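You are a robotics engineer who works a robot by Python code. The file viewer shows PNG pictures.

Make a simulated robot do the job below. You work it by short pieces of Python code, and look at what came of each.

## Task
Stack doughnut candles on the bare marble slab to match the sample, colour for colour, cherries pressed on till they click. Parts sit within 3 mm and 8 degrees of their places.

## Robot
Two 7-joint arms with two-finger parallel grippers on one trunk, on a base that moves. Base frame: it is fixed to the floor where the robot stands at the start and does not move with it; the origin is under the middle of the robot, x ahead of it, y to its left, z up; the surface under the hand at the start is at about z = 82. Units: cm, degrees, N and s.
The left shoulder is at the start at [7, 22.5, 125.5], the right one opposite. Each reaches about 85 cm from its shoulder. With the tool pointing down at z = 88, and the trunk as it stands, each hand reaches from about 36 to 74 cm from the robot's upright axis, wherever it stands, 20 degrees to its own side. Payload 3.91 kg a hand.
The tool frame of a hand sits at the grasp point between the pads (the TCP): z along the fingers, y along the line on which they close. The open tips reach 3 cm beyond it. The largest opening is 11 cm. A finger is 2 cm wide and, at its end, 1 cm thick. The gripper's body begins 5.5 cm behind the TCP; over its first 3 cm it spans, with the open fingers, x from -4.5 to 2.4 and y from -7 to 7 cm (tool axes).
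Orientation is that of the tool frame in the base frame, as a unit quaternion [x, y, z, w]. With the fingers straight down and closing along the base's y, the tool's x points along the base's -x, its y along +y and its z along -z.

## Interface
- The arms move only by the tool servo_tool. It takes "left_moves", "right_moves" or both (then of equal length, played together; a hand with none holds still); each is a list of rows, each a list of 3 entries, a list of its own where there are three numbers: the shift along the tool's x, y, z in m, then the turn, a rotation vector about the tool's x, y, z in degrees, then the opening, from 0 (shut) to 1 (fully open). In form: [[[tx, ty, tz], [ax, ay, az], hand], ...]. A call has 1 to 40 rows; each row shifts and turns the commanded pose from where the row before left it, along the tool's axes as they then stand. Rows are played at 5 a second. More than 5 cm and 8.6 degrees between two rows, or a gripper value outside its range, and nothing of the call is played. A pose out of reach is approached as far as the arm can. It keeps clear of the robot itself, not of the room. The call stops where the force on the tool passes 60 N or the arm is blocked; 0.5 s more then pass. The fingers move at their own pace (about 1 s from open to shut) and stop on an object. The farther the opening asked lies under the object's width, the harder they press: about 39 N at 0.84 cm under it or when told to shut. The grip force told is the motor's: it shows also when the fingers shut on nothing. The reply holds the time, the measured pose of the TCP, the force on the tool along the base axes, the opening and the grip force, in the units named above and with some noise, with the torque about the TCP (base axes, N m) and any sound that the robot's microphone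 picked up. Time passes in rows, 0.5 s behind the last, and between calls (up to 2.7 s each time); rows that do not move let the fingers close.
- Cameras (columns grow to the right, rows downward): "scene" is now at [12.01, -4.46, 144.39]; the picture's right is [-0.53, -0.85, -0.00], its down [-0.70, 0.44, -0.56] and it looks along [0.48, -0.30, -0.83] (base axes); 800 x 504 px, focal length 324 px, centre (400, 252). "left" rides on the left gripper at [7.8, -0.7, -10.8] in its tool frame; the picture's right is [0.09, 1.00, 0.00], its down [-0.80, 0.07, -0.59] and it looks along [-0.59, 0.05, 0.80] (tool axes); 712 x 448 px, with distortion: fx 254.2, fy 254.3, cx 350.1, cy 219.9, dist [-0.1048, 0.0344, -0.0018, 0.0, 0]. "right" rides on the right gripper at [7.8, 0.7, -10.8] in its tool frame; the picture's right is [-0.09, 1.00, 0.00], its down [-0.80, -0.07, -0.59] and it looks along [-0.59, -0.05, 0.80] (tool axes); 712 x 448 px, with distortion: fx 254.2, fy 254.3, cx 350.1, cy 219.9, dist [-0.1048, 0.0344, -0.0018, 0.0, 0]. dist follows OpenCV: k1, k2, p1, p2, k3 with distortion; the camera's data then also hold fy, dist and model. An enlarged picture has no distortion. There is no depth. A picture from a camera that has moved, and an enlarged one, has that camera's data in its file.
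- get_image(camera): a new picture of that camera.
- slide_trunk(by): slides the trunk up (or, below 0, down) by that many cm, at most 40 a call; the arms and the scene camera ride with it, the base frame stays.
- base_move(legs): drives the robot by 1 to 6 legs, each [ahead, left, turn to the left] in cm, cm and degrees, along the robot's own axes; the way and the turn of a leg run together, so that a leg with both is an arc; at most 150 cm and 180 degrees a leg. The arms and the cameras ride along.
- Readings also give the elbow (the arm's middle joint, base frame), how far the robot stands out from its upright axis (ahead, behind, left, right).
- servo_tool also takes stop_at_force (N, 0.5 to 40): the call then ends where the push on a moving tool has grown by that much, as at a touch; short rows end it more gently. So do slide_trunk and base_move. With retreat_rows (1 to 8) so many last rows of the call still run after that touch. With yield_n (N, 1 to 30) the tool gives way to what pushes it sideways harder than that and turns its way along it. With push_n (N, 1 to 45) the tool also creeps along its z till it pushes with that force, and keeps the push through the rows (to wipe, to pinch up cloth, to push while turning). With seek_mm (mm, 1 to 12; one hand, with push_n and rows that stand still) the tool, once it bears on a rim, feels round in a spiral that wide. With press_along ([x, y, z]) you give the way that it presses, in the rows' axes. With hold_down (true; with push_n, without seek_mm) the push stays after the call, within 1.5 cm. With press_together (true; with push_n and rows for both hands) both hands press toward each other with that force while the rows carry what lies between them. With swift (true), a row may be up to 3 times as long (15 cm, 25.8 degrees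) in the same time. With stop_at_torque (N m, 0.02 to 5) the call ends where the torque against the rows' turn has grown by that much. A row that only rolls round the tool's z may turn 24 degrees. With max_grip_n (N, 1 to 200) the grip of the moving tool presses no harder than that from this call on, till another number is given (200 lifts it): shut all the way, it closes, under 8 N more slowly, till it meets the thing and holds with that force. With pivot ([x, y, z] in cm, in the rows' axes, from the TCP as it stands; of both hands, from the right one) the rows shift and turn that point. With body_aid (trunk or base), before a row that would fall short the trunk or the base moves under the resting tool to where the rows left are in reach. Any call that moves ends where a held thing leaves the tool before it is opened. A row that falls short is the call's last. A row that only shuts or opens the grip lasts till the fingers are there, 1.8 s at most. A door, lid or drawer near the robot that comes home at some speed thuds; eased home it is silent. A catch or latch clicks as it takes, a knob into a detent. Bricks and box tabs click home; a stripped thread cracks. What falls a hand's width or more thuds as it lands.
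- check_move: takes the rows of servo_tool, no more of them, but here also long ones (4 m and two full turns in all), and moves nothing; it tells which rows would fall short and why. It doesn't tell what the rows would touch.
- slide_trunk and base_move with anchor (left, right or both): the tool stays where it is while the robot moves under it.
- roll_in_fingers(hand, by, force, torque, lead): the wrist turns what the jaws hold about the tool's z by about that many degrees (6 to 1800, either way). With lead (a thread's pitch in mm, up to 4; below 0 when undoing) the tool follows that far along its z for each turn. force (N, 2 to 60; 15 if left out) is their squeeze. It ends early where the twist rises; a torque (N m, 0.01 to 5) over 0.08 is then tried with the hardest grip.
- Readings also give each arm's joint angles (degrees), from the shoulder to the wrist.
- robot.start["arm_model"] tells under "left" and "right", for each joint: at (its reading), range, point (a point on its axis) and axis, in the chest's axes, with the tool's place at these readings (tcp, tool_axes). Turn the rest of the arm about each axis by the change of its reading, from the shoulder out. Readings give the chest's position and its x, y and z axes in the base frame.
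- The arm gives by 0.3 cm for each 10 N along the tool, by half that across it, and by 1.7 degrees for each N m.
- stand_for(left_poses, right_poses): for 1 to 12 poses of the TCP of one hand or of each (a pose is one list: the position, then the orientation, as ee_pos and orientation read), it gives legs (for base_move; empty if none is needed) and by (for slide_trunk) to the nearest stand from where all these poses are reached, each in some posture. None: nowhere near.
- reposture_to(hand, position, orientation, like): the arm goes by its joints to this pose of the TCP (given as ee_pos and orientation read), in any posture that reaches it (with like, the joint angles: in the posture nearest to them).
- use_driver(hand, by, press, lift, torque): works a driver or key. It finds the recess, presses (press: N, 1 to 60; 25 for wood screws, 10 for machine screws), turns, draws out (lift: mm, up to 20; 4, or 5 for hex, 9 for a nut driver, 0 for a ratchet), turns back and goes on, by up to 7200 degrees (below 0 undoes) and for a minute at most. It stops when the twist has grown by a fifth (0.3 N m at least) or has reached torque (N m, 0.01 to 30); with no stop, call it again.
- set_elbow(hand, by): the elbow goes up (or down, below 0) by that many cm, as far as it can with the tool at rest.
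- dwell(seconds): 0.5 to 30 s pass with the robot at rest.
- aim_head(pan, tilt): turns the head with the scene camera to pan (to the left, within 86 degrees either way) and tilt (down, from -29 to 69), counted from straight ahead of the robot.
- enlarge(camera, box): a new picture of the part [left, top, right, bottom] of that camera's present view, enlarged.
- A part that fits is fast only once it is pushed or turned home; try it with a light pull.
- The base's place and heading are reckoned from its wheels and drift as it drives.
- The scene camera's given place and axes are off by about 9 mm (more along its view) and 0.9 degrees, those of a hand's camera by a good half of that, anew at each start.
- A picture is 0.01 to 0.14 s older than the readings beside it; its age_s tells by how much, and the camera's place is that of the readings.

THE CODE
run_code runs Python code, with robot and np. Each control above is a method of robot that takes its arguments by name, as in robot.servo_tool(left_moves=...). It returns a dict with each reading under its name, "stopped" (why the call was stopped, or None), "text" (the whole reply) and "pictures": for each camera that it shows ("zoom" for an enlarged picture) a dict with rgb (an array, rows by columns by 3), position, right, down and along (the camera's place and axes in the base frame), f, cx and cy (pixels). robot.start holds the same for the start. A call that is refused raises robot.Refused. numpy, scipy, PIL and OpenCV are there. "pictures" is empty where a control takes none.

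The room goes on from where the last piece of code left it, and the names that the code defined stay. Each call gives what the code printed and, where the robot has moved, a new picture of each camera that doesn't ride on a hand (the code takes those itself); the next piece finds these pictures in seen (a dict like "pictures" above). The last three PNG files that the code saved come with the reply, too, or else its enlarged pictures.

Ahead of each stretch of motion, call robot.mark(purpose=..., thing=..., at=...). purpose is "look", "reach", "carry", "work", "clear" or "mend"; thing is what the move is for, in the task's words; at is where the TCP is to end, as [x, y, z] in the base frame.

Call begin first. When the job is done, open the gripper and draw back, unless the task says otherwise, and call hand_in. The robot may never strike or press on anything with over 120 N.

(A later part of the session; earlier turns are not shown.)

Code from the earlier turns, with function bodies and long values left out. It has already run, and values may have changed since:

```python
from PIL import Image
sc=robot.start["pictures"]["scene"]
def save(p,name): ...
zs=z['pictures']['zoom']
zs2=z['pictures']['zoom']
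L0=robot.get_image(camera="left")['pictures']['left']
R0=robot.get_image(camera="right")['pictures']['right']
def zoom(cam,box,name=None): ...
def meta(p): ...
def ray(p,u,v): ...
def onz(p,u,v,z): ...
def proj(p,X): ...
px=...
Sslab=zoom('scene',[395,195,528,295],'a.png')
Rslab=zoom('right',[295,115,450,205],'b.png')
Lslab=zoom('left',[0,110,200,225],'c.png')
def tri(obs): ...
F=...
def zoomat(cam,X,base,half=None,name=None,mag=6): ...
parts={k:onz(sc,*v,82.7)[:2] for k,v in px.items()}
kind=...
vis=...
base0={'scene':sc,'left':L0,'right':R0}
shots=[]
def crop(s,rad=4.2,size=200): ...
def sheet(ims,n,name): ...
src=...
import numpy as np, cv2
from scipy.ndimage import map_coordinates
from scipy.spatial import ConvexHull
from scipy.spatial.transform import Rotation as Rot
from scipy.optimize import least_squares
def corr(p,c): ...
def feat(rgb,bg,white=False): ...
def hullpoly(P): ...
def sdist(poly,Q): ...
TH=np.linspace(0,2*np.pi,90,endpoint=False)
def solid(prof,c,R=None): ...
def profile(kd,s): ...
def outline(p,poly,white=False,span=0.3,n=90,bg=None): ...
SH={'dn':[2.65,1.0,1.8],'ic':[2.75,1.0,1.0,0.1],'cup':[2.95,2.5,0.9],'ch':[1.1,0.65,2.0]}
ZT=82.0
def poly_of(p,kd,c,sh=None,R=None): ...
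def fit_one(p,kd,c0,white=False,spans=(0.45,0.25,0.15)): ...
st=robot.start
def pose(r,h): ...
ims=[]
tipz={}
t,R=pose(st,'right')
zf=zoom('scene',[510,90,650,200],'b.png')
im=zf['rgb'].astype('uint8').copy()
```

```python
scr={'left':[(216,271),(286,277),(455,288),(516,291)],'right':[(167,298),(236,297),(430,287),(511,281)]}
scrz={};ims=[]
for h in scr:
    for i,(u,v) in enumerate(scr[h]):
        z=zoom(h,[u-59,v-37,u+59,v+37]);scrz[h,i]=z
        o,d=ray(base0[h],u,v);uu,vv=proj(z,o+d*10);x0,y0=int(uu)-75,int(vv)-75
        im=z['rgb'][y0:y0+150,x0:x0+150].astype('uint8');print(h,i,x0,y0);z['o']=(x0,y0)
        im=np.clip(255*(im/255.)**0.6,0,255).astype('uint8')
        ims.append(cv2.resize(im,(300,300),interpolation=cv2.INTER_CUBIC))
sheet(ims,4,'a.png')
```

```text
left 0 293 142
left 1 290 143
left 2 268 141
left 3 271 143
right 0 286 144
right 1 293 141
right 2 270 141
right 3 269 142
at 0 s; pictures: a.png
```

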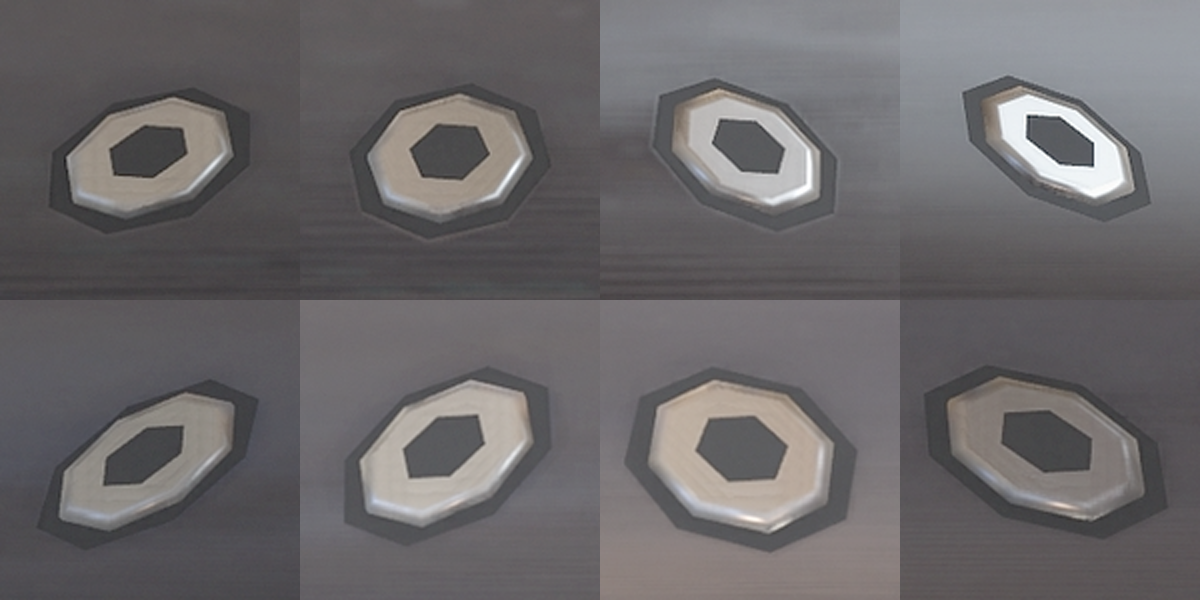

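```python
sp={'left':[(149,151),(150,151),(149,147),(160,140)],'right':[(143,155),(144,146),(142,148),(147,141)]}
toolobs=[]  # cam, picture, hand, pose, feature, u, v
for h in sp:
    for i,(u,v) in enumerate(sp[h]):
        z=scrz[h,i];toolobs.append((h,z,pose(st,h),('s',i),z['o'][0]+u/2,z['o'][1]+v/2))
for (h,sg),uv in {('left',-1):[(483,131),(498,285)],('left',1):[(356,131),(305,277)],('right',-1):[(349,110),(402,264)],('right',1):[(300,108),(279,269)]}.items():
    for xs,(u,v) in zip((1,-1),uv): toolobs.append((h,tipz[h,sg],pose(st,h),('t',xs,sg),u,v))
for f,u,v in [(('t',-1,-1),453,272),(('t',1,-1),507,305),(('s',3),480,157),(('s',2),542,125),(('s',1),681,55),(('s',0),734,28)]:
    toolobs.append(('scene',zf,pose(st,'right'),f,u,v))
camof={id(Sslab):'scene',id(Rslab):'right',id(Lslab):'left'}
for s in shots:
    if s['cam']=='right' and s['k']=='H1':
        c,Q,res=fit_one(s['p'],'ch',[64.9,-63.9,ZT]);s['Q']=Q;s['c']=c;print(c,len(Q),np.median(abs(res)))
    if s['cam']=='scene' and s['k']=='H1':
        c,Q,res=fit_one(s['p'],'ch',s['c']);s['Q']=Q;s['c']=c;print(c,len(Q),np.median(abs(res)))
class Par:
    def __init__(s): s.n={};s.x=[];s.pr=[];s.sg=[]
    def add(s,name,v,sig=1e3,prior=None):
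        v=np.atleast_1d(np.array(v,float));s.n[name]=slice(len(s.x),len(s.x)+len(v));s.x+=list(v)
        s.pr+=list(v if prior is None else np.broadcast_to(prior,v.shape));s.sg+=list(np.broadcast_to(sig,v.shape))
def solve(P,blocks,iters=12,verbose=False):
    # blocks: (names, fn(values...)->residuals in sigmas), robust Gauss-Newton
    x=np.array(P.x);pr=np.array(P.pr);sg=np.array(P.sg)
    for it in range(iters):
        H=np.diag(1/sg**2);g=(x-pr)/sg**2;cost=0
        for names,fn,wt in blocks:
            idx=np.concatenate([np.arange(len(x))[P.n[n]] for n in names])
            ev=lambda y:np.ravel(fn(*[y[P.n[n]] for n in names]))
            r=ev(x);J=np.zeros((len(r),len(idx)))
            for j,i in enumerate(idx):
                y=x.copy();y[i]+=1e-4;J[:,j]=(ev(y)-r)/1e-4
            w=wt/(1+(r/2.5)**2) if it>1 else wt/(1+(r/15)**2)
            H[np.ix_(idx,idx)]+=J.T@(J*w[:,None]);g[idx]+=J.T@(w*r);cost+=(w*r*r).sum()
        dx=np.linalg.solve(H,-g);x=x+dx
        if verbose: print(it,round(cost,1),round(abs(dx).max(),4))
        if abs(dx).max()<2e-3 and it>2: break
    sd=np.sqrt(np.diag(np.linalg.inv(H)))
    return {n:x[s] for n,s in P.n.items()},{n:sd[s] for n,s in P.n.items()}
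def toolpt(f,g):
    if f[0]=='t': return np.array([f[1]*g[0],f[2]*g[1],g[2]])
    return np.array([g[3],[-g[5],-g[6],g[6],g[5]][f[1]],g[4]])
P=Par()
P.add('scene',np.zeros(6),[.6,.6,1,.6,.6,.6]);P.add('left',np.zeros(6),[.35,.35,.5,.35,.35,.35]);P.add('right',np.zeros(6),[.35,.35,.5,.35,.35,.35])
P.add('zt',[82],0.5);P.add('g',[.95,5.5,3,2,-5,5.5,3],[.1,.03,.05,5,5,5,5])
for kd in SH: P.add(kd,SH[kd],0.3)
for k in {s['k'] for s in shots}: P.add(k,parts[k])
for k,o in F.items(): P.add(k,tri(o)[0])
B=[]
for s in shots:
    B.append(([s['cam'],s['k'],kind[s['k']],'zt'],(lambda c,xy,sh,zt,s=s:sdist(poly_of(corr(s['p'],c),kind[s['k']],[*xy,zt[0]],sh),s['Q'])/1.0),0.08))
for k,o in F.items():
    for p,u,v in o: B.append(([camof[id(p)],k],(lambda c,X,p=p,u=u,v=v:(proj(corr(p,c),X)-[u,v])/(1.5 if k[0]=='w' else 2.5)),1))
for cam,p,(t,R),f,u,v in toolobs:
    B.append(([cam,'g'],(lambda c,g,p=p,t=t,R=R,f=f,u=u,v=v:(proj(corr(p,c),t+R.apply(toolpt(f,g)))-[u,v])/3),1))
import time;t0=time.time()
S,SD=solve(P,B,verbose=True);print(time.time()-t0)
for k in S: print(k,np.round(S[k],2),np.round(SD[k],2))
for names,fn,w in B[len(shots):]: print(names,np.round(fn(*[S[n] for n in names]),1),end='; ')
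```

```text
[ 65.41430539 -64.68168521  82.        ] 44 0.5577342403937067
[ 64.59162548 -63.98583649  82.        ] 90 0.4086082483040627
0 23234.5 3.0381
1 3340.2 0.7656
2 160.0 0.1238
3 142.5 0.0494
4 140.5 0.0392
5 140.1 0.0327
6 140.0 0.0234
7 140.1 0.0081
8 140.0 0.0032
9 140.0 0.0011
5.554482936859131
scene [0.05 1.19 2.26 0.37 0.16 0.46] [0.07 0.07 0.07 0.07 0.07 0.05]
left [-0.41 -0.17 -0.48  0.2  -0.39 -0.48] [0.02 0.04 0.08 0.1  0.08 0.05]
right [ 0.33 -0.04  0.61  0.54 -0.23 -0.09] [0.01 0.04 0.07 0.08 0.04 0.05]
zt [81.92] [0.11]
g [ 0.95  5.53  2.99  2.35 -6.35  4.54  2.49] [0.01 0.02 0.05 0.04 0.07 0.03 0.02]
dn [2.59 0.74 1.94] [0.01 0.11 0.11]
ic [2.79 0.98 0.97 0.15] [0.01 0.24 0.11 0.06]
cup [2.99 2.27 0.94] [0.01 0.06 0.06]
ch [1.1  0.76 1.67] [0.01 0.06 0.12]
C2 [ 62.21 -74.25] [0.13 0.1 ]
C1 [ 31.05 -68.9 ] [0.07 0.06]
P1 [ 26.72 -41.9 ] [0.06 0.03]
K1 [ 39.43 -16.86] [0.06 0.03]
T2 [ 54.77 -68.29] [0.11 0.09]
P2 [ 28.81 -33.  ] [0.05 0.02]
K2 [ 60.1 -17.7] [0.1  0.05]
Y [ 50.12 -19.85] [0.08 0.04]
W [71.25 -8.78] [0.12 0.06]
blue [ 56.08 -30.34] [0.09 0.04]
V [43.59  5.6 ] [0.07 0.05]
C3 [ 50.98 -11.55] [0.08 0.04]
G2 [ 55.63 -58.65] [0.1  0.06]
green [ 40.15 -71.78] [0.08 0.08]
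P3 [ 65.17 -57.65] [0.12 0.07]
G3 [40.97 -6.4 ] [0.06 0.03]
H2 [78.   -9.43] [0.14 0.06]
P4 [ 48.82 -74.38] [0.1  0.09]
H3 [34.08 -7.18] [0.06 0.03]
H1 [ 63.9  -63.57] [0.13 0.07]
G1 [ 28.04 -59.29] [0.06 0.05]
T1 [ 22.73 -68.64] [0.07 0.07]
wA [ 39.53 -29.97  91.91] [0.08 0.07 0.12]
wB [ 39.48 -37.97  94.33] [0.08 0.08 0.12]
wC [ 39.4  -45.93  91.96] [0.14 0.12 0.24]
sFL [ 35.14 -25.49  83.74] [0.08 0.07 0.16]
sBL [ 44.05 -25.65  83.62] [0.28 0.25 0.45]
sFR [ 34.95 -50.27  83.87] [0.14 0.16 0.32]
sBR [ 43.81 -50.4   83.78] [0.12 0.13 0.18]
['scene', 'wA'] [-0.1  0.4]; ['right', 'wA'] [-0.   0.3]; ['left', 'wA'] [-0.1 -0.1]; ['scene', 'wB'] [-0.1  0.2]; ['right', 'wB'] [-0.1  0.1]; ['left', 'wB'] [-0.1 -0. ]; ['scene', 'wC'] [0.1 0.1]; ['right', 'wC'] [0.  0.1]; ['scene', 'sFL'] [ 1.2 -0.3]; ['right', 'sFL'] [ 0.3 -0.4]; ['left', 'sFL'] [0.6 0.5]; ['scene', 'sBL'] [-0.1 -0.1]; ['left', 'sBL'] [-0.  -0.2]; ['scene', 'sFR'] [0.3 0.4]; ['right', 'sFR'] [0.1 0.5]; ['scene', 'sBR'] [-0.1 -0.1]; ['right', 'sBR'] [-0.  -0.2]; ['left', 'sBR'] [-0. -0.]; ['left', 'g'] [-0.  -0.1]; ['left', 'g'] [0.5 0.1]; ['left', 'g'] [0.4 0.2]; ['left', 'g'] [0.2 0.6]; ['right', 'g'] [0.2 0.2]; ['right', 'g'] [0.6 0. ]; ['right', 'g'] [ 0.6 -0.2]; ['right', 'g'] [ 0.  -0.3]; ['left', 'g'] [-0.7 -0.7]; ['left', 'g'] [-0.4 -0.7]; ['left', 'g'] [-0.4 -0. ]; ['left', 'g'] [-0.8 -0.6]; ['right', 'g'] [-0.8  0. ]; ['right', 'g'] [-0.3 -0.5]; ['right', 'g'] [-1.3  0.7]; ['right', 'g'] [-1.3  2.2]; ['scene', 'g'] [ 0.3 -0.8]; ['scene', 'g'] [ 0.2 -0.1]; ['scene', 'g'] [0.4 0. ]; ['scene', 'g'] [0.  0.5]; ['scene', 'g'] [-0.   0.6]; ['scene', 'g'] [0.1 0.6];
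at 0 s; pictures: none, as the robot has not moved
```

```python
CAL={c:S[c].copy() for c in ('scene','left','right')};ZT=float(S['zt'][0]);S0=dict(S)
for kd in SH: SH[kd]=list(S[kd])
def topview(p,c,z,half,n=300,yaw=0):
    g=np.linspace(half,-half,n);A,Bq=np.meshgrid(g,g,indexing='ij');cy,sy=np.cos(np.radians(yaw)),np.sin(np.radians(yaw))
    X=np.stack([c[0]+A*cy-Bq*sy,c[1]+A*sy+Bq*cy,np.full_like(A,z)],-1)
    uv=proj(p,X.reshape(-1,3)).reshape(n,n,2).astype('float32')-0.5
    return cv2.remap(p['rgb'].astype('uint8'),uv[...,0],uv[...,1],cv2.INTER_CUBIC)
scc=corr(sc,CAL['scene']);R0c=corr(R0,CAL['right']);L0c=corr(L0,CAL['left'])
e1,e2=onz(R0c,137,27,ZT),onz(L0c,680,246,ZT);print(e1,e2,np.degrees(np.arctan2(*(e2-e1)[[0,1]])))
print('back',onz(scc,528,123,ZT),onz(scc,250,186,ZT))
zsc=corr(zs,CAL['scene']);zs2c=corr(zs2,CAL['scene'])
bl,br=onz(zsc,217,482,ZT),onz(zsc,656,371,ZT);print('box',bl,br)
def height_at(p,u,v,xy):
    o,d=ray(p,u,v);t=((np.array(xy[:2])-o[:2])@d[:2])/(d[:2]@d[:2]);return o+t*d
print('box top',height_at(zsc,177,371,bl),height_at(zsc,661,257,br))
ims=[]
for s in shots:
    if kind[s['k']]=='ic' : ims.append(cv2.putText(topview(corr(s['p'],CAL[s['cam']]),S[s['k']],ZT+0.9,3.3,250,-12.3),s['cam'][0]+' '+s['k'],(3,15),0,.5,(255,255,0),1))
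sheet(ims,5,'a.png')
big=zoom('scene',[250,100,650,352]);bigc=corr(big,CAL['scene'])
Image.fromarray(topview(bigc,[52,-36],ZT+0.5,50,1000)).save('b.png')
zb=zoom('scene',[284,108,417,192],'c.png');zbc=corr(zb,CAL['scene'])
```

```text
[ 15.15478595 -71.52271831  81.91899311] [47.24773236 62.26317697 81.91899311] 13.489388322211855
back [ 66.4844855  -86.44370628  81.91899311] [86.12176348 -5.3367333  81.91899311]
box [ 66.71493168 -14.11583166  81.91899311] [ 60.33859557 -40.29895886  81.91899311]
box top [ 66.72534981 -14.05542153  90.83284254] [ 60.37295986 -40.25247808  90.77427809]
at 0 s; pictures: a.png, b.png, c.png
```

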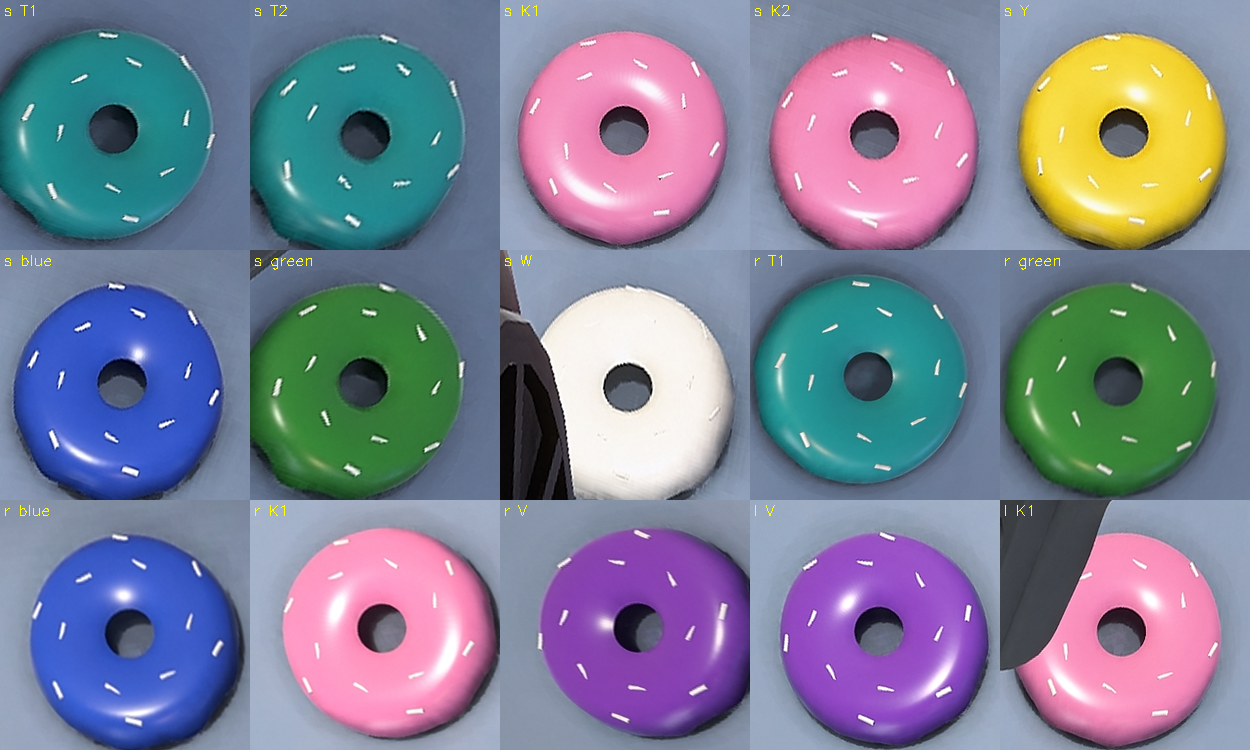

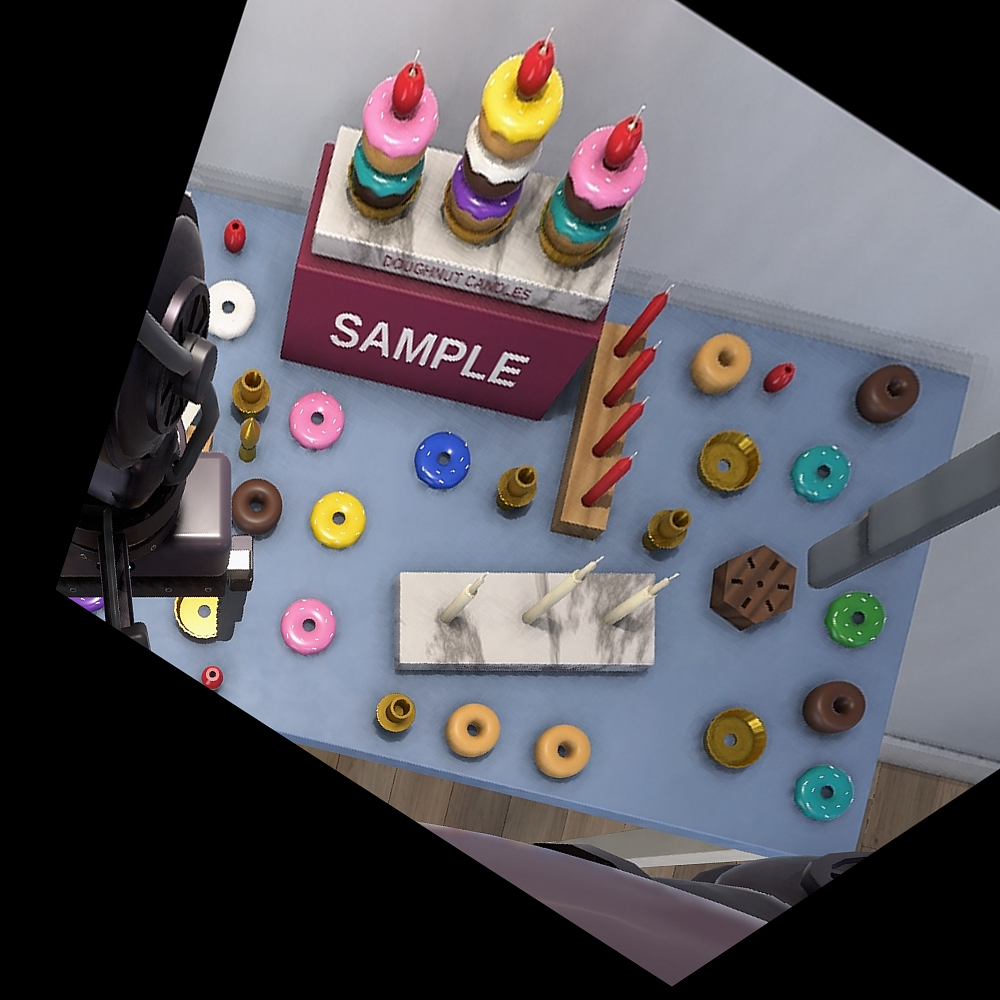

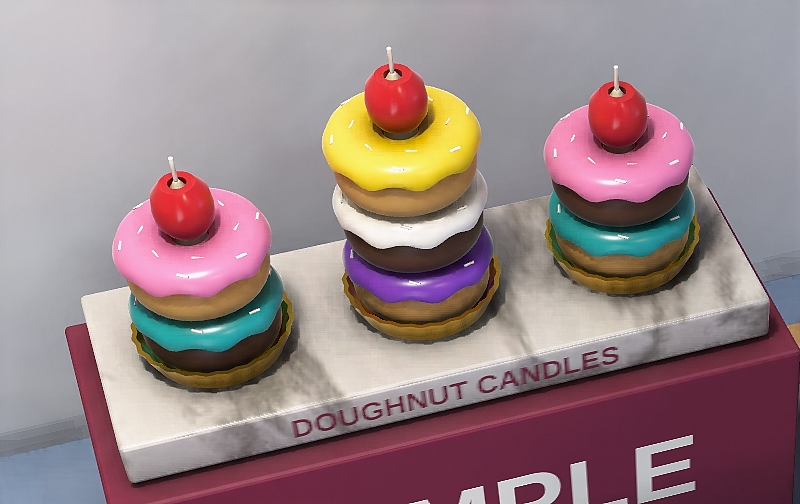

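```python
cand={'A':S['wA'][:2].copy(),'B':S['wB'][:2].copy(),'C':S['wC'][:2].copy()};ZS=83.75
def sideview(p,xy,z0,z1,half=1.5,ppc=60,mark=True):
    o=np.array(p['position']);d=np.array(xy[:2])-o[:2];d/=np.linalg.norm(d);s=np.array([d[1],-d[0]])
    zz=np.arange(z1,z0,-1/ppc);ss=np.arange(-half,half,1/ppc);Z,Sg=np.meshgrid(zz,ss,indexing='ij')
    X=np.stack([xy[0]+Sg*s[0],xy[1]+Sg*s[1],Z],-1);uv=proj(p,X.reshape(-1,3)).reshape(*Z.shape,2).astype('float32')-0.5
    im=cv2.remap(p['rgb'].astype('uint8'),uv[...,0],uv[...,1],cv2.INTER_CUBIC)
    if mark:
        for k in range(int(z1-z0)+1):
            y=int(round((z1-z0-k)*ppc));cv2.line(im,(0,y),(12,y),(255,0,0),1);cv2.putText(im,str(k-1),(14,y+4),0,.4,(255,0,0),1)
    return im
la=corr(zoomat('left',[*cand['A'],88],L0,mag=5),CAL['left']);lb=corr(zoomat('left',[*cand['B'],89],L0,mag=4.5),CAL['left'])
sb=corr(zoomat('scene',[*cand['B'],88],sc,mag=6),CAL['scene'])
ims=[sideview(la,cand['A'],ZS-1,ZS+11,ppc=80),sideview(lb,cand['B'],ZS-1,ZS+11,ppc=80)]+[sideview(sb,cand[k],ZS-1,ZS+11,ppc=80) for k in 'ABC']
sheet(ims,5,'a.png')
zs_top=90.8+1.8
tips=[onz(zbc,171,157,zs_top+8.15),onz(zbc,389,48,zs_top+10.58),onz(zbc,616,66,zs_top+8.15)];print(tips)
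sheet([sideview(zbc,t,zs_top-1,zs_top+11,3.3,70) for t in tips],3,'b.png')
```

```text
[array([ 70.78415917, -20.74371871, 100.75      ]), array([ 68.85220294, -28.5058689 , 103.18      ]), array([ 66.99865635, -36.31892806, 100.75      ])]
at 0 s; pictures: a.png, b.png
```

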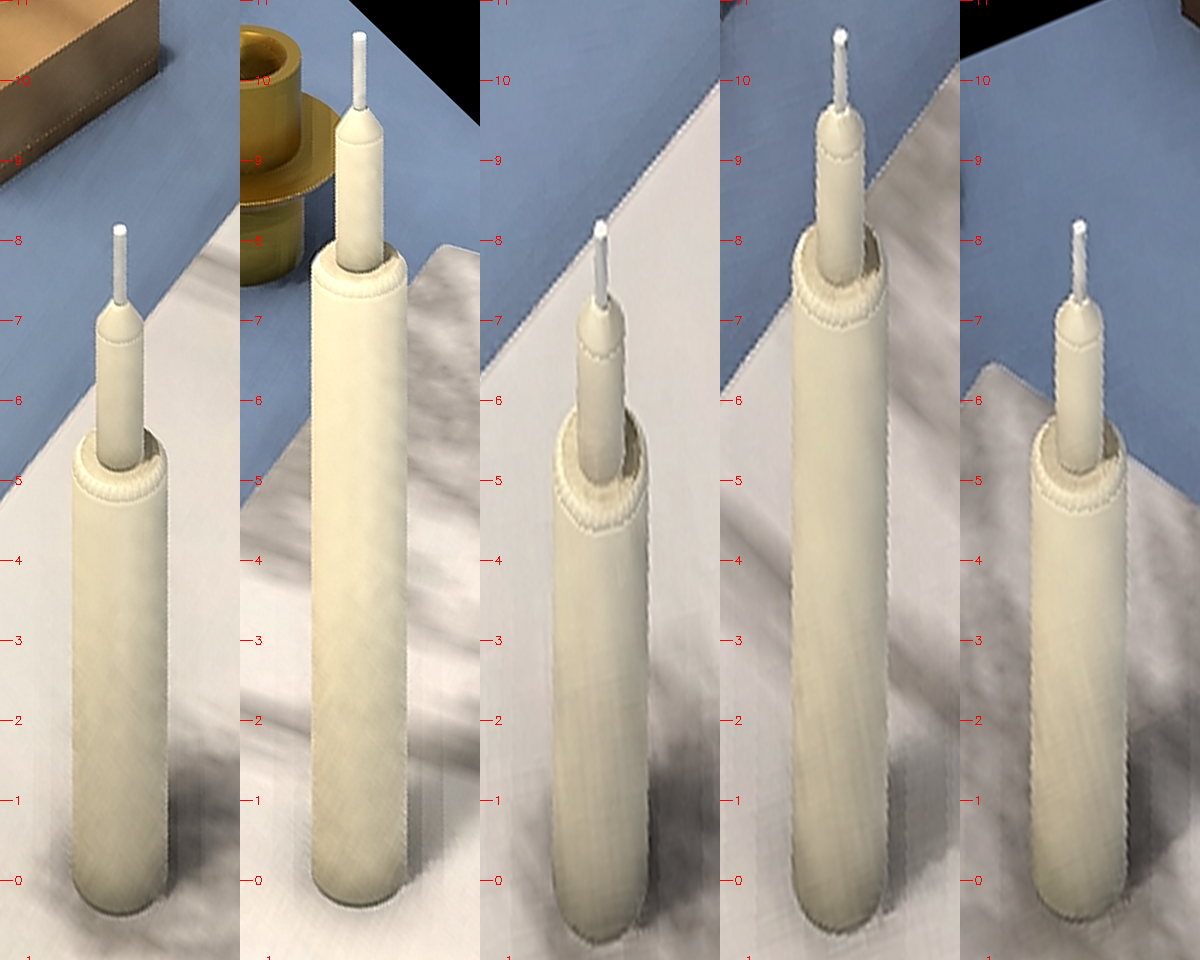

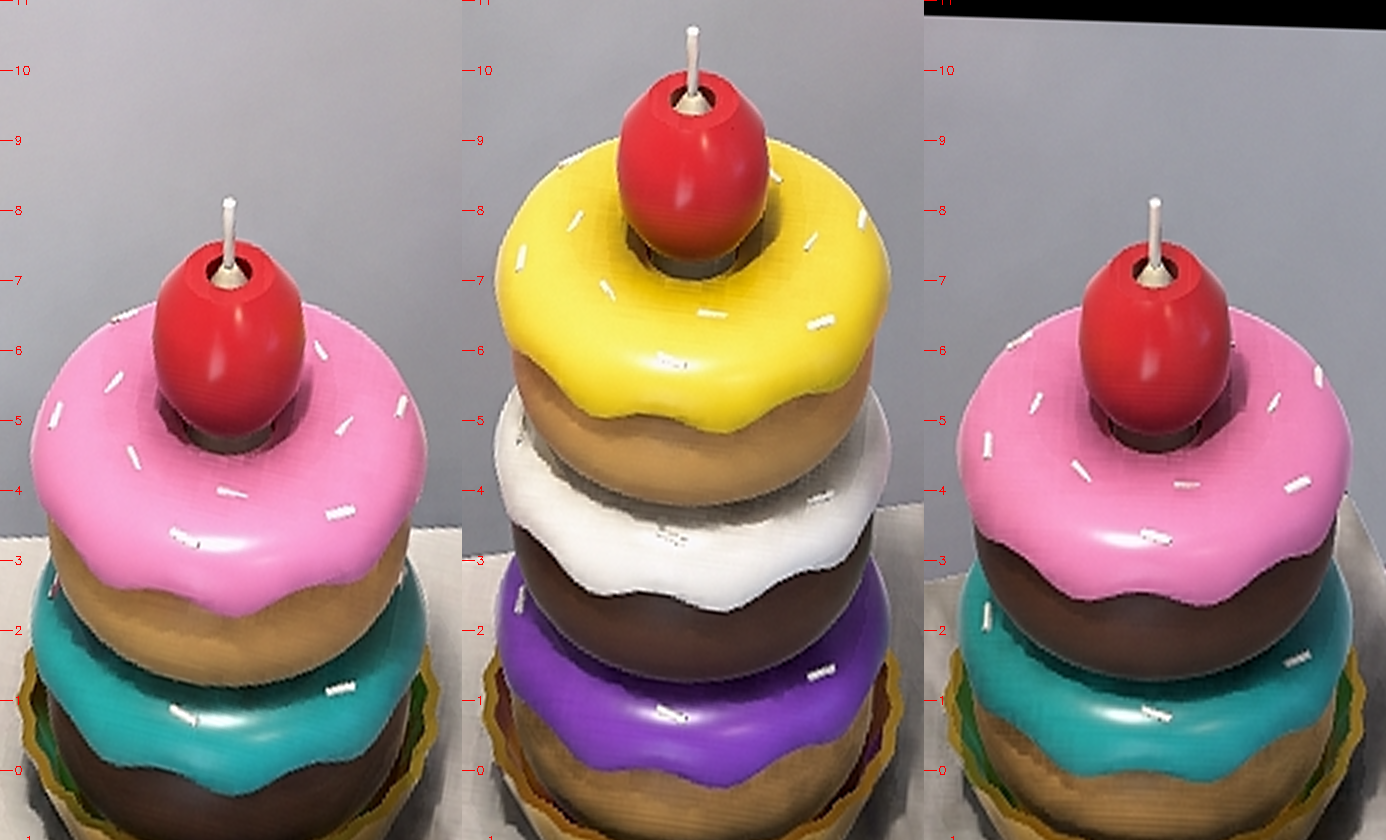

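```python
src=r'''
def Rtool(psi,th):
    p,t=np.radians(psi),np.radians(th)
    z=np.array([np.sin(t)*np.cos(p),np.sin(t)*np.sin(p),-np.cos(t)]);x=np.array([np.cos(t)*np.cos(p),np.cos(t)*np.sin(p),np.sin(t)])
    return Rot.from_matrix(np.stack([x,np.cross(z,x),z],1))
AM=robot.start['arm_model']
def rodr(a,t):
    K=np.array([[0,-a[2],a[1]],[a[2],0,-a[0]],[-a[1],a[0],0]]);return np.eye(3)+np.sin(t)*K+(1-np.cos(t))*K@K
AX={h:np.array(AM[h]['axis'])/np.linalg.norm(AM[h]['axis'],axis=1)[:,None] for h in AM};PT={h:np.array(AM[h]['point']) for h in AM}
RG={h:np.array(AM[h]['range']) for h in AM}
def fk(h,q):
    m=AM[h];R=np.eye(3);t=np.zeros(3);ax=[];pt=[]
    for a,p,d in zip(AX[h],PT[h],np.radians(np.array(q)-m['at'])):
        ax.append(R@a);pt.append(R@p+t);Rj=rodr(a,d);t=t+R@(p-Rj@p);R=R@Rj
    return R@np.array(m['tcp'])+t,R@np.array(m['tool_axes']).T,np.array(ax),np.array(pt)
def ik(h,pos,Rm,q0,it=60,center=0.15):
    q=np.array(q0,float);lo,hi=RG[h].T;mid=(lo+hi)/2
    for i in range(it):
        p,R,ax,pt=fk(h,q)
        e=np.r_[pos-p,20*Rot.from_matrix(Rm@R.T).as_rotvec()]
        J=np.vstack([np.cross(ax,p-pt).T,20*ax.T])
        Ji=J.T@np.linalg.inv(J@J.T+1.0*np.eye(6));s=(q-mid)/(hi-lo)*2
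        dq=np.degrees(Ji@e)+(np.eye(7)-np.linalg.pinv(J)@J)@(-center*40*s**5)*(i<it-8)
        dq*=min(1,15/max(abs(dq).max(),1e-9));q=np.clip(q+dq,lo+1,hi-1)
        if np.abs(dq).max()<0.03: break
    p,R,ax,pt=fk(h,q)
    return q,np.linalg.norm(pos-p)+20*np.linalg.norm(Rot.from_matrix(Rm@R.T).as_rotvec()),min((q-lo).min(),(hi-q).min()),pt
'''
open('kin.py','w').write(src);exec(src)
def inchest(stand,pos,R):
    x,y,hd,z=stand;Rc=Rot.from_euler('z',hd,degrees=True)
    return Rc.inv().apply(np.array(pos)-[x,y,z]),(Rc.inv()*R).as_matrix()
XY={k:S[k].copy() for k in S if k in parts}
for k in ('h1','h2','h3','h4','fin','hexa'): XY[k]=onz(scc,*px[k],ZT+1.5)[:2]
HAND={k:'left' for k in 'G3 C3 K1 K2 Y W V H2 H3 P2'.split()};HAND.update({k:'right' for k in 'G1 G2 P1 P3 P4 C1 C2 T1 T2 H1'.split()})
qs={'left':[50,50,-40,90,0,30,0],'right':[50,50,40,90,0,30,0]}
for h in qs:
    for q in (AM[h]['at'],[0,0,0,2,0,0,0],[0,0,0,90,0,0,0],[0,45,0,90,0,0,0],[0,0,45,90,0,0,0],[0,0,0,90,0,45,0]):
        p,R,ax,pt=fk(h,q);print(h,q,np.round(p,1),'elbow',np.round(pt[3],1),'z',np.round(R[:,2],2),'x',np.round(R[:,0],2))
def gp(xy,z,psi,th=25):
    R=Rtool(psi,th);return np.array([*xy,z])-R.apply([0,0,2.3]),R
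for name,ks in (('all',list(HAND)),):
    LP=[[*gp(XY[k],82.7,-13)[0],*Rtool(-13,25).as_quat()] for k in ks if HAND[k]=='left' and k!='P2']+[[*gp(cand[c],85,0)[0],*Rtool(0,25).as_quat()] for c in 'AC']
    RP=[[*gp(XY[k],82.7,-25)[0],*Rtool(-25,25).as_quat()] for k in ks if HAND[k]=='right' and k!='P1']+[[*gp(cand[c],85,0)[0],*Rtool(0,25).as_quat()] for c in 'AC']
    r=robot.stand_for(left_poses=[[float(x) for x in p] for p in LP],right_poses=[[float(x) for x in p] for p in RP]);print(r)
```

```text
left [132.11, 7.91, -113.12, 125.17, -52.54, 25.02, -152.91] [ 30.2  -0.8 -21. ] elbow [29.4 25.1 19.6] z [ 0. -0. -1.] x [-1. -0. -0.]
left [0, 0, 0, 2, 0, 0, 0] [  8.8  22.6 -85. ] elbow [  8.8  22.7 -30. ] z [ 0.04 -0.   -1.  ] x [-1.   -0.   -0.04]
left [0, 0, 0, 90, 0, 0, 0] [ 63.8  22.7 -31.9] elbow [  8.8  22.7 -30. ] z [1. 0. 0.] x [ 0. -0. -1.]
left [0, 45, 0, 90, 0, 0, 0] [ 63.7  45.3 -22.5] elbow [  8.7  43.9 -21.2] z [ 1. -0.  0.] x [ 0.    0.71 -0.71]
left [0, 0, 45, 90, 0, 0, 0] [ 47.1  63.  -32. ] elbow [  8.2  24.1 -30. ] z [0.71 0.71 0.  ] x [ 0. -0. -1.]
left [0, 0, 0, 90, 0, 45, 0] [ 58.2  22.7 -18.4] elbow [  8.8  22.7 -30. ] z [0.71 0.   0.71] x [ 0.71 -0.   -0.71]
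right [32.32, 129.6, -14.8, 130.53, -83.75, 39.49, 116.13] [ 27.4 -40.7  -8.9] elbow [ -1.7 -45.7  17. ] z [ 0. -0. -1.] x [-1. -0. -0.]
right [0, 0, 0, 2, 0, 0, 0] [  8.8 -22.4 -85. ] elbow [  8.8 -22.3 -29.9] z [ 0.04 -0.   -1.  ] x [-1.    0.   -0.04]
right [0, 0, 0, 90, 0, 0, 0] [ 63.8 -22.3 -31.8] elbow [  8.8 -22.3 -29.9] z [ 1. -0.  0.] x [ 0. -0. -1.]
right [0, 45, 0, 90, 0, 0, 0] [ 63.8 -44.9 -22.4] elbow [  8.7 -43.5 -21.1] z [ 1. -0.  0.] x [ 0.   -0.71 -0.71]
right [0, 0, 45, 90, 0, 0, 0] [ 47.1 -62.6 -31.7] elbow [  8.2 -23.7 -29.9] z [ 0.71 -0.71  0.  ] x [ 0. -0. -1.]
right [0, 0, 0, 90, 0, 45, 0] [ 58.2 -22.3 -18.3] elbow [  8.8 -22.3 -29.9] z [0.71 0.   0.71] x [ 0.71 -0.   -0.71]
{'stopped': None, 'text': 'legs: [[15.0, -22.5, 0.0], [0.0, 0.0, -15.0]]\nby: 0.0', 'legs': [[15.0, -22.5, 0.0], [0.0, 0.0, -15.0]], 'by': 0.0, 'pictures': {}}
at 0 s; pictures: scene
```

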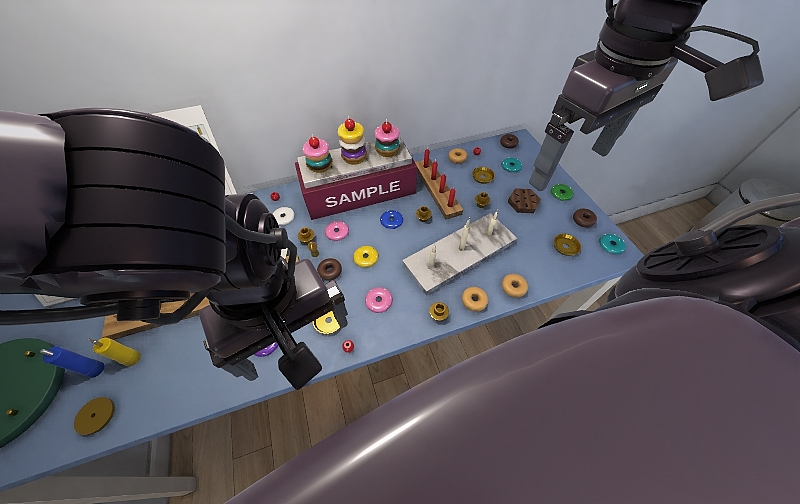

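```python
seeds={'left':[[40,70,-50,100,0,-40,0],[80,50,-80,110,-30,0,0],[20,90,-20,110,-40,-20,0]],'right':[[40,70,-50,100,0,-40,0],[80,50,-80,110,-30,0,0],[20,90,-20,110,-40,-20,0]]}
def bestik(h,stand,pos,R):
    p,Rm=inchest(stand,pos,R);best=None
    for s in seeds[h][:2]:
        q,e,m,pt=ik(h,p,Rm,s)
        if e<0.15 and (best is None or m>best[2]): best=(q,e,m,pt)
    return best
def report(stand,keys=None,psis=(-90,-60,-30,0,30,60,90)):
    print('stand',stand)
    for k in keys or HAND:
        h=HAND[k];row=[]
        for dp in psis:
            b=bestik(h,stand,*gp(XY[k],82.7,stand[2]+dp))
            row.append('  - ' if b is None else '%4d'%b[2])
        print(k.ljust(3),h[0],''.join(row))
    for h in ('left','right'):
        for c in 'ABC':
            bs=[bestik(h,stand,*gp(cand[c],z,0)) for z in (84.5,97)]
            print(h,c,[None if b is None else (np.round(b[0]).astype(int).tolist(),np.round(b[3][3]).tolist()) for b in bs])
t0=time.time()
report((1,-26,-13,125.5));print(time.time()-t0)
report((1,-26,-13,115.5))
```

```text
stand (1, -26, -13, 125.5)
G3  l   18  22  15  11  15   4   4
C3  l   23  39  32  29  15   7   5
K1  l   27  19  14  14   7   8   8
K2  l   28  37  38  32  17   8   7
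Y   l   33  38  33  27  11   7   5
W   l   21  35  39  36  27  15  22
V   l   -   35  26  20  18  16   2
H2  l   -   -   24  37  31  20  - 
H3  l   19  12   6   3   7   4   5
P2  l   22  18  18  20   5  -    1
G1  r    5   4  14  10  13  20  19
G2  r   11   8  19  32  38  38  24
P1  r    9   8  12  10   8  10  16
P3  r   -   21  28  33  37  28  - 
P4  r    5  14  28  39  40  37  12
C1  r    3   8  22  22  27  36   8
C2  r   -   21  30  37  30  -   - 
T1  r    1  10  11  13  18  27   4
T2  r   10  12  24  36  39  38  17
H1  r   -   23  27  34  38  24  - 
left A [([4, 16, -41, 116, -49, -97, -76], [10.0, 30.0, -29.0]), ([120, 6, -118, 127, -69, -9, 39], [33.0, 24.0, 14.0])]
left B [([15, 7, -52, 104, -42, -99, -75], [16.0, 25.0, -29.0]), ([118, -6, -115, 112, -70, -3, 38], [33.0, 18.0, 13.0])]
left C [([24, -4, -58, 88, -40, -98, -70], [20.0, 19.0, -27.0]), ([114, -18, -112, 93, -73, 0, 32], [33.0, 12.0, 11.0])]
right A [([12, 11, -49, 109, -52, -88, -90], [14.0, -26.0, -29.0]), ([113, 3, -111, 119, -66, -14, 12], [35.0, -22.0, 11.0])]
right B [([75, 27, -104, 115, -67, -45, -21], [33.0, -34.0, -8.0]), ([110, 21, -112, 127, -67, -19, 1], [34.0, -31.0, 9.0])]
right C [([66, 46, -95, 119, -59, -45, -43], [27.0, -43.0, -9.0]), ([101, 44, -106, 131, -71, -23, -18], [29.0, -42.0, 4.0])]
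6.901061534881592
stand (1, -26, -13, 115.5)
G3  l   18  11   3  -    1   3   4
C3  l   20  26  22  17   7   6   5
K1  l   16   8   2   1   6  10  10
K2  l   27  27  27  19  11   7   3
Y   l   24  27  22  14  10   8   7
W   l    8  28  28  25  16   7  - 
V   l    3  27  16   9   7  -   - 
H2  l   -    9  29  26  19  20  10
H3  l    8  -   -   -   -   -    5
P2  l   11   6   6   9   2  -    2
G1  r    5   4  -   -    1   9  19
G2  r   -    6  12  20  27  29  26
P1  r   13  13   4  -   -   -    4
P3  r    7  20  13  23  28  31  17
P4  r    2   6  15  25  28  25  12
C1  r    1  -   10  11  17  27  11
C2  r   18  15  19  26  29  14  - 
T1  r   -   -   -   -    7  16   9
T2  r   -    6  14  24  28  28  14
H1  r   19  12  15  24  29  31  20
left A [([115, 5, -120, 125, -69, -13, 39], [34.0, 24.0, 12.0]), ([136, 12, -111, 130, -70, 9, 36], [28.0, 27.0, 21.0])]
left B [([113, -7, -117, 110, -70, -7, 38], [34.0, 17.0, 11.0]), ([135, -2, -109, 114, -69, 13, 36], [28.0, 20.0, 21.0])]
left C [([108, -18, -113, 91, -74, -4, 32], [33.0, 12.0, 8.0]), ([132, -15, -109, 96, -70, 17, 32], [28.0, 13.0, 19.0])]
right A [([108, 2, -113, 117, -67, -18, 11], [36.0, -22.0, 9.0]), ([130, 7, -105, 122, -66, 4, 13], [30.0, -24.0, 19.0])]
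right B [([104, 21, -113, 126, -68, -24, -1], [35.0, -31.0, 6.0]), ([127, 24, -107, 130, -68, 1, 3], [29.0, -33.0, 17.0])]
right C [([96, 44, -106, 130, -69, -28, -20], [30.0, -42.0, 2.0]), ([124, 43, -107, 135, -72, -2, -12], [26.0, -41.0, 13.0])]
at 0 s; pictures: none, as the robot has not moved
```

```python
report((-1,-29.5,-12,125.5),['H2','W','V','H3','P2','K1','P1','G1','T1','C2','H1','P3'])
report((-1,-29.5,-12,131),['H2','W','V','H3','P2','K1','P1','G1','T1','C2','H1','P3'])
```

```text
stand (-1, -29.5, -12, 125.5)
H2  l   -   -    9  21  17  -   - 
W   l   -   25  39  37  29  21  21
V   l   -   32  33  26  23  20   3
H3  l   15  16  10   6   7   2   3
P2  l   21  17  17  19   7   5   6
K1  l   28  22  16  15   7   7   7
P1  r    8   7  10  14  12  13  19
G1  r    6   6   7  11  13  20  24
T1  r    2   3  10  10  16  23   9
C2  r   -   21  30  36  30  -   - 
H1  r   -   21  29  34  38  21  - 
P3  r   -   13  27  33  37  21  - 
left A [([88, 18, -119, 115, -73, -37, 21], [36.0, 30.0, -2.0]), ([118, 15, -120, 129, -70, -13, 32], [33.0, 29.0, 13.0])]
left B [([13, 10, -46, 107, -45, -97, -77], [15.0, 27.0, -29.0]), ([118, 0, -117, 115, -69, -6, 34], [34.0, 21.0, 13.0])]
left C [([22, 0, -54, 92, -43, -97, -73], [19.0, 21.0, -27.0]), ([114, -12, -114, 99, -72, -2, 31], [33.0, 15.0, 11.0])]
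right A [([17, 6, -52, 102, -51, -89, -87], [17.0, -24.0, -28.0]), ([112, -3, -111, 112, -67, -12, 11], [35.0, -19.0, 11.0])]
right B [([78, 19, -106, 109, -67, -42, -16], [35.0, -30.0, -7.0]), ([110, 14, -112, 121, -67, -17, 3], [35.0, -28.0, 10.0])]
right C [([70, 38, -98, 115, -62, -44, -35], [30.0, -39.0, -9.0]), ([105, 34, -110, 127, -69, -21, -12], [32.0, -38.0, 6.0])]
stand (-1, -29.5, -12, 131)
H2  l   -   -   -    4   9  -   - 
W   l   -   13  39  43  36  27  - 
V   l    2  27  41  33  31  32  10
H3  l   12  25  19  15  16   4   4
P2  l   29  24  23  26  16   4   3
K1  l   24  30  24  23  19   6   6
P1  r    5   6  19  22  20  22  27
G1  r    6   5  24  19  22  28  20
T1  r    4  15  19  19  24  31   7
C2  r   -   -   20  28  15  -   - 
H1  r   -   -   23  35  28  -   - 
P3  r   -   -   21  30  27  -   - 
left A [([14, 28, -50, 110, -54, -82, -60], [15.0, 35.0, -26.0]), ([107, 14, -122, 124, -71, -23, 29], [35.0, 29.0, 7.0])]
left B [([21, 15, -57, 99, -50, -87, -62], [18.0, 29.0, -27.0]), ([106, 0, -119, 111, -71, -16, 32], [36.0, 21.0, 8.0])]
left C [([28, 3, -63, 84, -46, -87, -60], [22.0, 22.0, -26.0]), ([102, -12, -115, 94, -73, -12, 28], [35.0, 15.0, 5.0])]
right A [([29, 12, -68, 95, -50, -76, -73], [22.0, -27.0, -26.0]), ([100, -2, -112, 107, -69, -22, 7], [36.0, -19.0, 4.0])]
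right B [([33, 25, -69, 102, -57, -67, -65], [23.0, -33.0, -23.0]), ([98, 15, -112, 117, -68, -27, -2], [36.0, -28.0, 3.0])]
right C [([57, 39, -94, 108, -50, -50, -52], [27.0, -40.0, -13.0]), ([91, 36, -107, 123, -68, -32, -19], [32.0, -38.0, -0.0])]
at 0 s; pictures: none, as the robot has not moved
```

```python
robot.mark(purpose="reach",thing="doughnut candle parts",at=[30.2,-35.8,104.2])
r=robot.base_move(legs=[[3.5,-28.1,-12.5]]);print(r['text'])
robot.mark(purpose="look",thing="marble slab and parts",at=[float(x) for x in r['left_ee_pos']])
r=robot.aim_head(pan=-2,tilt=56);print(r['text']);last=r
```

```text
clock: 2.8
left_ee_pos: [30.08, -36.56, 104.24]
left_orientation: [0.108, 0.994, 0.002, 0.0]
left_force: [-0.4, 0.1, 0.9]
left_moment: [0.02, 0.01, 0.03]
left_width: 10.99
left_gripper_force: 0.0
left_joint angles: [132.1, 7.9, -113.1, 125.1, -52.6, 25.2, -152.9]
left_elbow: [34.87, -10.9, 145.16]
right_ee_pos: [18.82, -74.9, 116.27]
right_orientation: [0.108, 0.994, 0.001, -0.001]
right_force: [-0.5, 0.7, 0.6]
right_moment: [-0.01, 0.0, -0.01]
right_width: 11.0
right_gripper_force: 0.0
right_joint angles: [32.4, 129.6, -14.8, 130.5, -83.8, 39.6, 116.1]
right_elbow: [-10.96, -73.17, 142.41]
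trunk travel left (down, up): [-75.0, 19.0]
robot x, y, heading: [0.3, -28.71, -12.5]
stands out: [37.4, 26.5, 32.1, 54.2]
chest position: [0.49, -28.98, 125.38]
chest axes: [[0.9765, -0.2156, -0.0025], [0.2156, 0.9765, 0.0023], [0.0019, -0.0028, 1.0]]
head pan, tilt: [-32.3, 55.5]
clock: 4.2
left_ee_pos: [30.11, -36.52, 104.25]
left_orientation: [0.108, 0.994, 0.002, 0.0]
left_force: [-0.5, -0.8, -0.4]
left_moment: [0.04, -0.03, -0.03]
left_width: 10.99
left_gripper_force: 0.1
left_joint angles: [132.1, 7.8, -113.1, 125.0, -52.6, 25.2, -153.0]
left_elbow: [34.69, -10.87, 145.29]
right_ee_pos: [18.84, -74.86, 116.29]
right_orientation: [0.108, 0.994, 0.001, -0.001]
right_force: [-0.1, -0.2, 0.4]
right_moment: [0.01, 0.01, 0.02]
right_width: 11.0
right_gripper_force: 0.0
right_joint angles: [32.4, 129.6, -14.9, 130.5, -83.8, 39.6, 116.0]
right_elbow: [-10.96, -73.17, 142.41]
trunk travel left (down, up): [-75.0, 19.0]
robot x, y, heading: [0.31, -28.7, -12.4]
stands out: [37.4, 26.5, 32.2, 54.1]
chest position: [0.56, -28.88, 125.35]
chest axes: [[0.9765, -0.2154, -0.0024], [0.2154, 0.9765, 0.0018], [0.002, -0.0023, 1.0]]
head pan, tilt: [-2.1, 56.1]
at 4 s; pictures: scene
```

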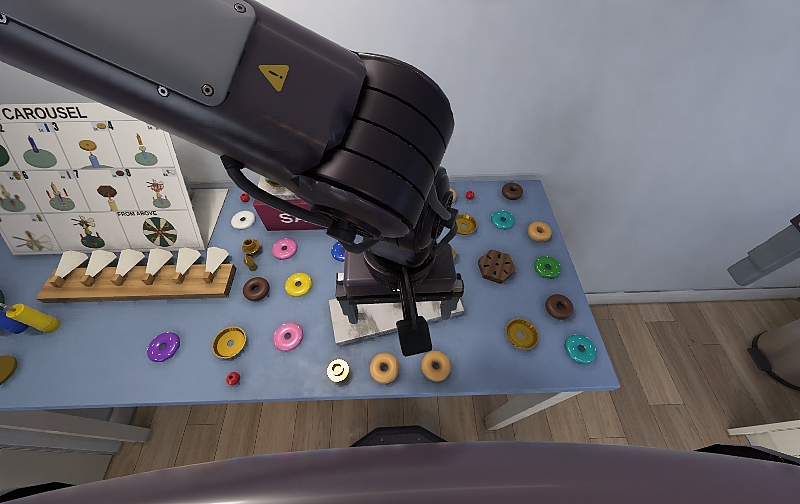

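```python
sc1=robot.get_image(camera='scene')['pictures']['scene'];L1=robot.get_image(camera='left')['pictures']['left'];R1=robot.get_image(camera='right')['pictures']['right']
base1={'scene':sc1,'left':L1,'right':R1}
sheet([L1['rgb'],R1['rgb']],2,'a.png')
zl=zoom('scene',[140,150,340,310],'b.png');print(meta(zl))
vis={'scene':['P1','P2','P4','C1','C2','C3','T1','T2','K1','K2','Y','G1','G3','H1','H2','H3','green','W','V'],
'right':['T1','C1','G1','green','P1','P2','G2','T2'],
'left':['P1','P2','G1','K1','G3','H3','T1','C1']}
ims=[];shots1=[]
for cam,ks in vis.items():
    for k in ks:
        z=zoomat(cam,[*XY[k],82.7],corr(base1[cam],CAL[cam]),mag=6 if cam!='left' else 4)
        pc=corr(z,CAL[cam])
        try:
            c,Q,res=fit_one(pc,kind[k],[*XY[k],ZT],k=='W',spans=(0.6,0.4,0.25,0.15))
        except Exception as e: print(cam,k,e);continue
        s=dict(cam=cam,k=k,p=z,epoch=1,Q=Q,c=c);shots1.append(s)
        print(cam,k,np.round(c[:2]-XY[k],2),len(Q),np.round(np.median(res),1),np.round(np.median(abs(res)),1))
        im=z['rgb'].astype('uint8').copy()
        cv2.polylines(im,[poly_of(pc,kind[k],c).astype(np.int32)],True,(0,255,0),1)
        ims.append(cv2.putText(crop(dict(s,p=dict(pc,rgb=im))).copy(),cam[0]+' '+k,(3,15),0,.5,(255,255,0),1))
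sheet(ims,7,'c.png')
```

```text
{'position': [13.08, -32.04, 144.32], 'right': [-0.2509, -0.968, -0.0017], 'down': [-0.8042, 0.2094, -0.5562], 'along': [0.5387, -0.1382, -0.8311], 'f': 1022.1, 'cx': 904.0, 'cy': 321.3, 'age_s': 0.024}
scene P1 [ 0.05 -0.25] 90 0.2 0.3
scene P2 [ 0.   -0.24] 90 0.1 0.3
scene P4 [ 0.27 -0.12] 90 0.3 0.3
scene C1 [ 0.22 -0.24] 90 0.0 0.2
scene C2 [ 0.23 -0.01] 90 -0.4 0.4
scene C3 [-0.12 -0.05] 90 -0.5 0.7
scene T1 [ 0.22 -0.28] 90 -0.2 0.4
scene T2 [ 0.21 -0.08] 90 -0.3 0.4
scene K1 [-0.09 -0.15] 90 0.2 0.3
scene K2 [-0.07 -0.02] 90 0.1 0.3
scene Y [-0.07 -0.08] 90 0.0 0.3
scene G1 [ 0.16 -0.26] 90 -0.2 0.7
scene G3 [-0.14 -0.14] 90 -0.1 0.7
scene H1 [ 0.19 -0.03] 90 -0.3 0.4
scene H2 [-0.13  0.09] 90 -0.3 0.3
scene H3 [-0.14 -0.18] 90 0.5 0.6
scene green [ 0.24 -0.18] 90 0.0 0.3
scene W [-0.14  0.05] 90 -0.5 0.5
scene V [-0.21 -0.1 ] 90 0.2 0.3
right T1 [ 0.1  -0.27] 90 -0.2 0.2
right C1 [ 0.11 -0.2 ] 90 -0.2 0.2
right G1 [ 0.05 -0.22] 90 0.3 0.7
right green [ 0.12 -0.14] 90 -0.1 0.3
right P1 [-0.07 -0.21] 90 0.6 0.6
right P2 [-0.13 -0.18] 90 0.5 0.5
right G2 [ 0.03 -0.02] 33 0.0 0.5
right T2 [ 0.05 -0.04] 90 -0.3 0.4
left P1 [ 0.08 -0.2 ] 90 -0.1 0.1
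left P2 [ 0.04 -0.2 ] 90 -0.2 0.2
left G1 [ 0.16 -0.17] 90 -0.1 0.6
left K1 [-0.05 -0.18] 90 0.1 0.3
left G3 [-0.09 -0.18] 90 -0.5 0.7
left H3 [-0.1  -0.26] 90 -0.3 0.5
left T1 [ 0.21 -0.16] 90 -0.1 0.5
left C1 [ 0.2  -0.16] 90 -0.1 0.3
at 4 s; pictures: a.png, b.png, c.png
```

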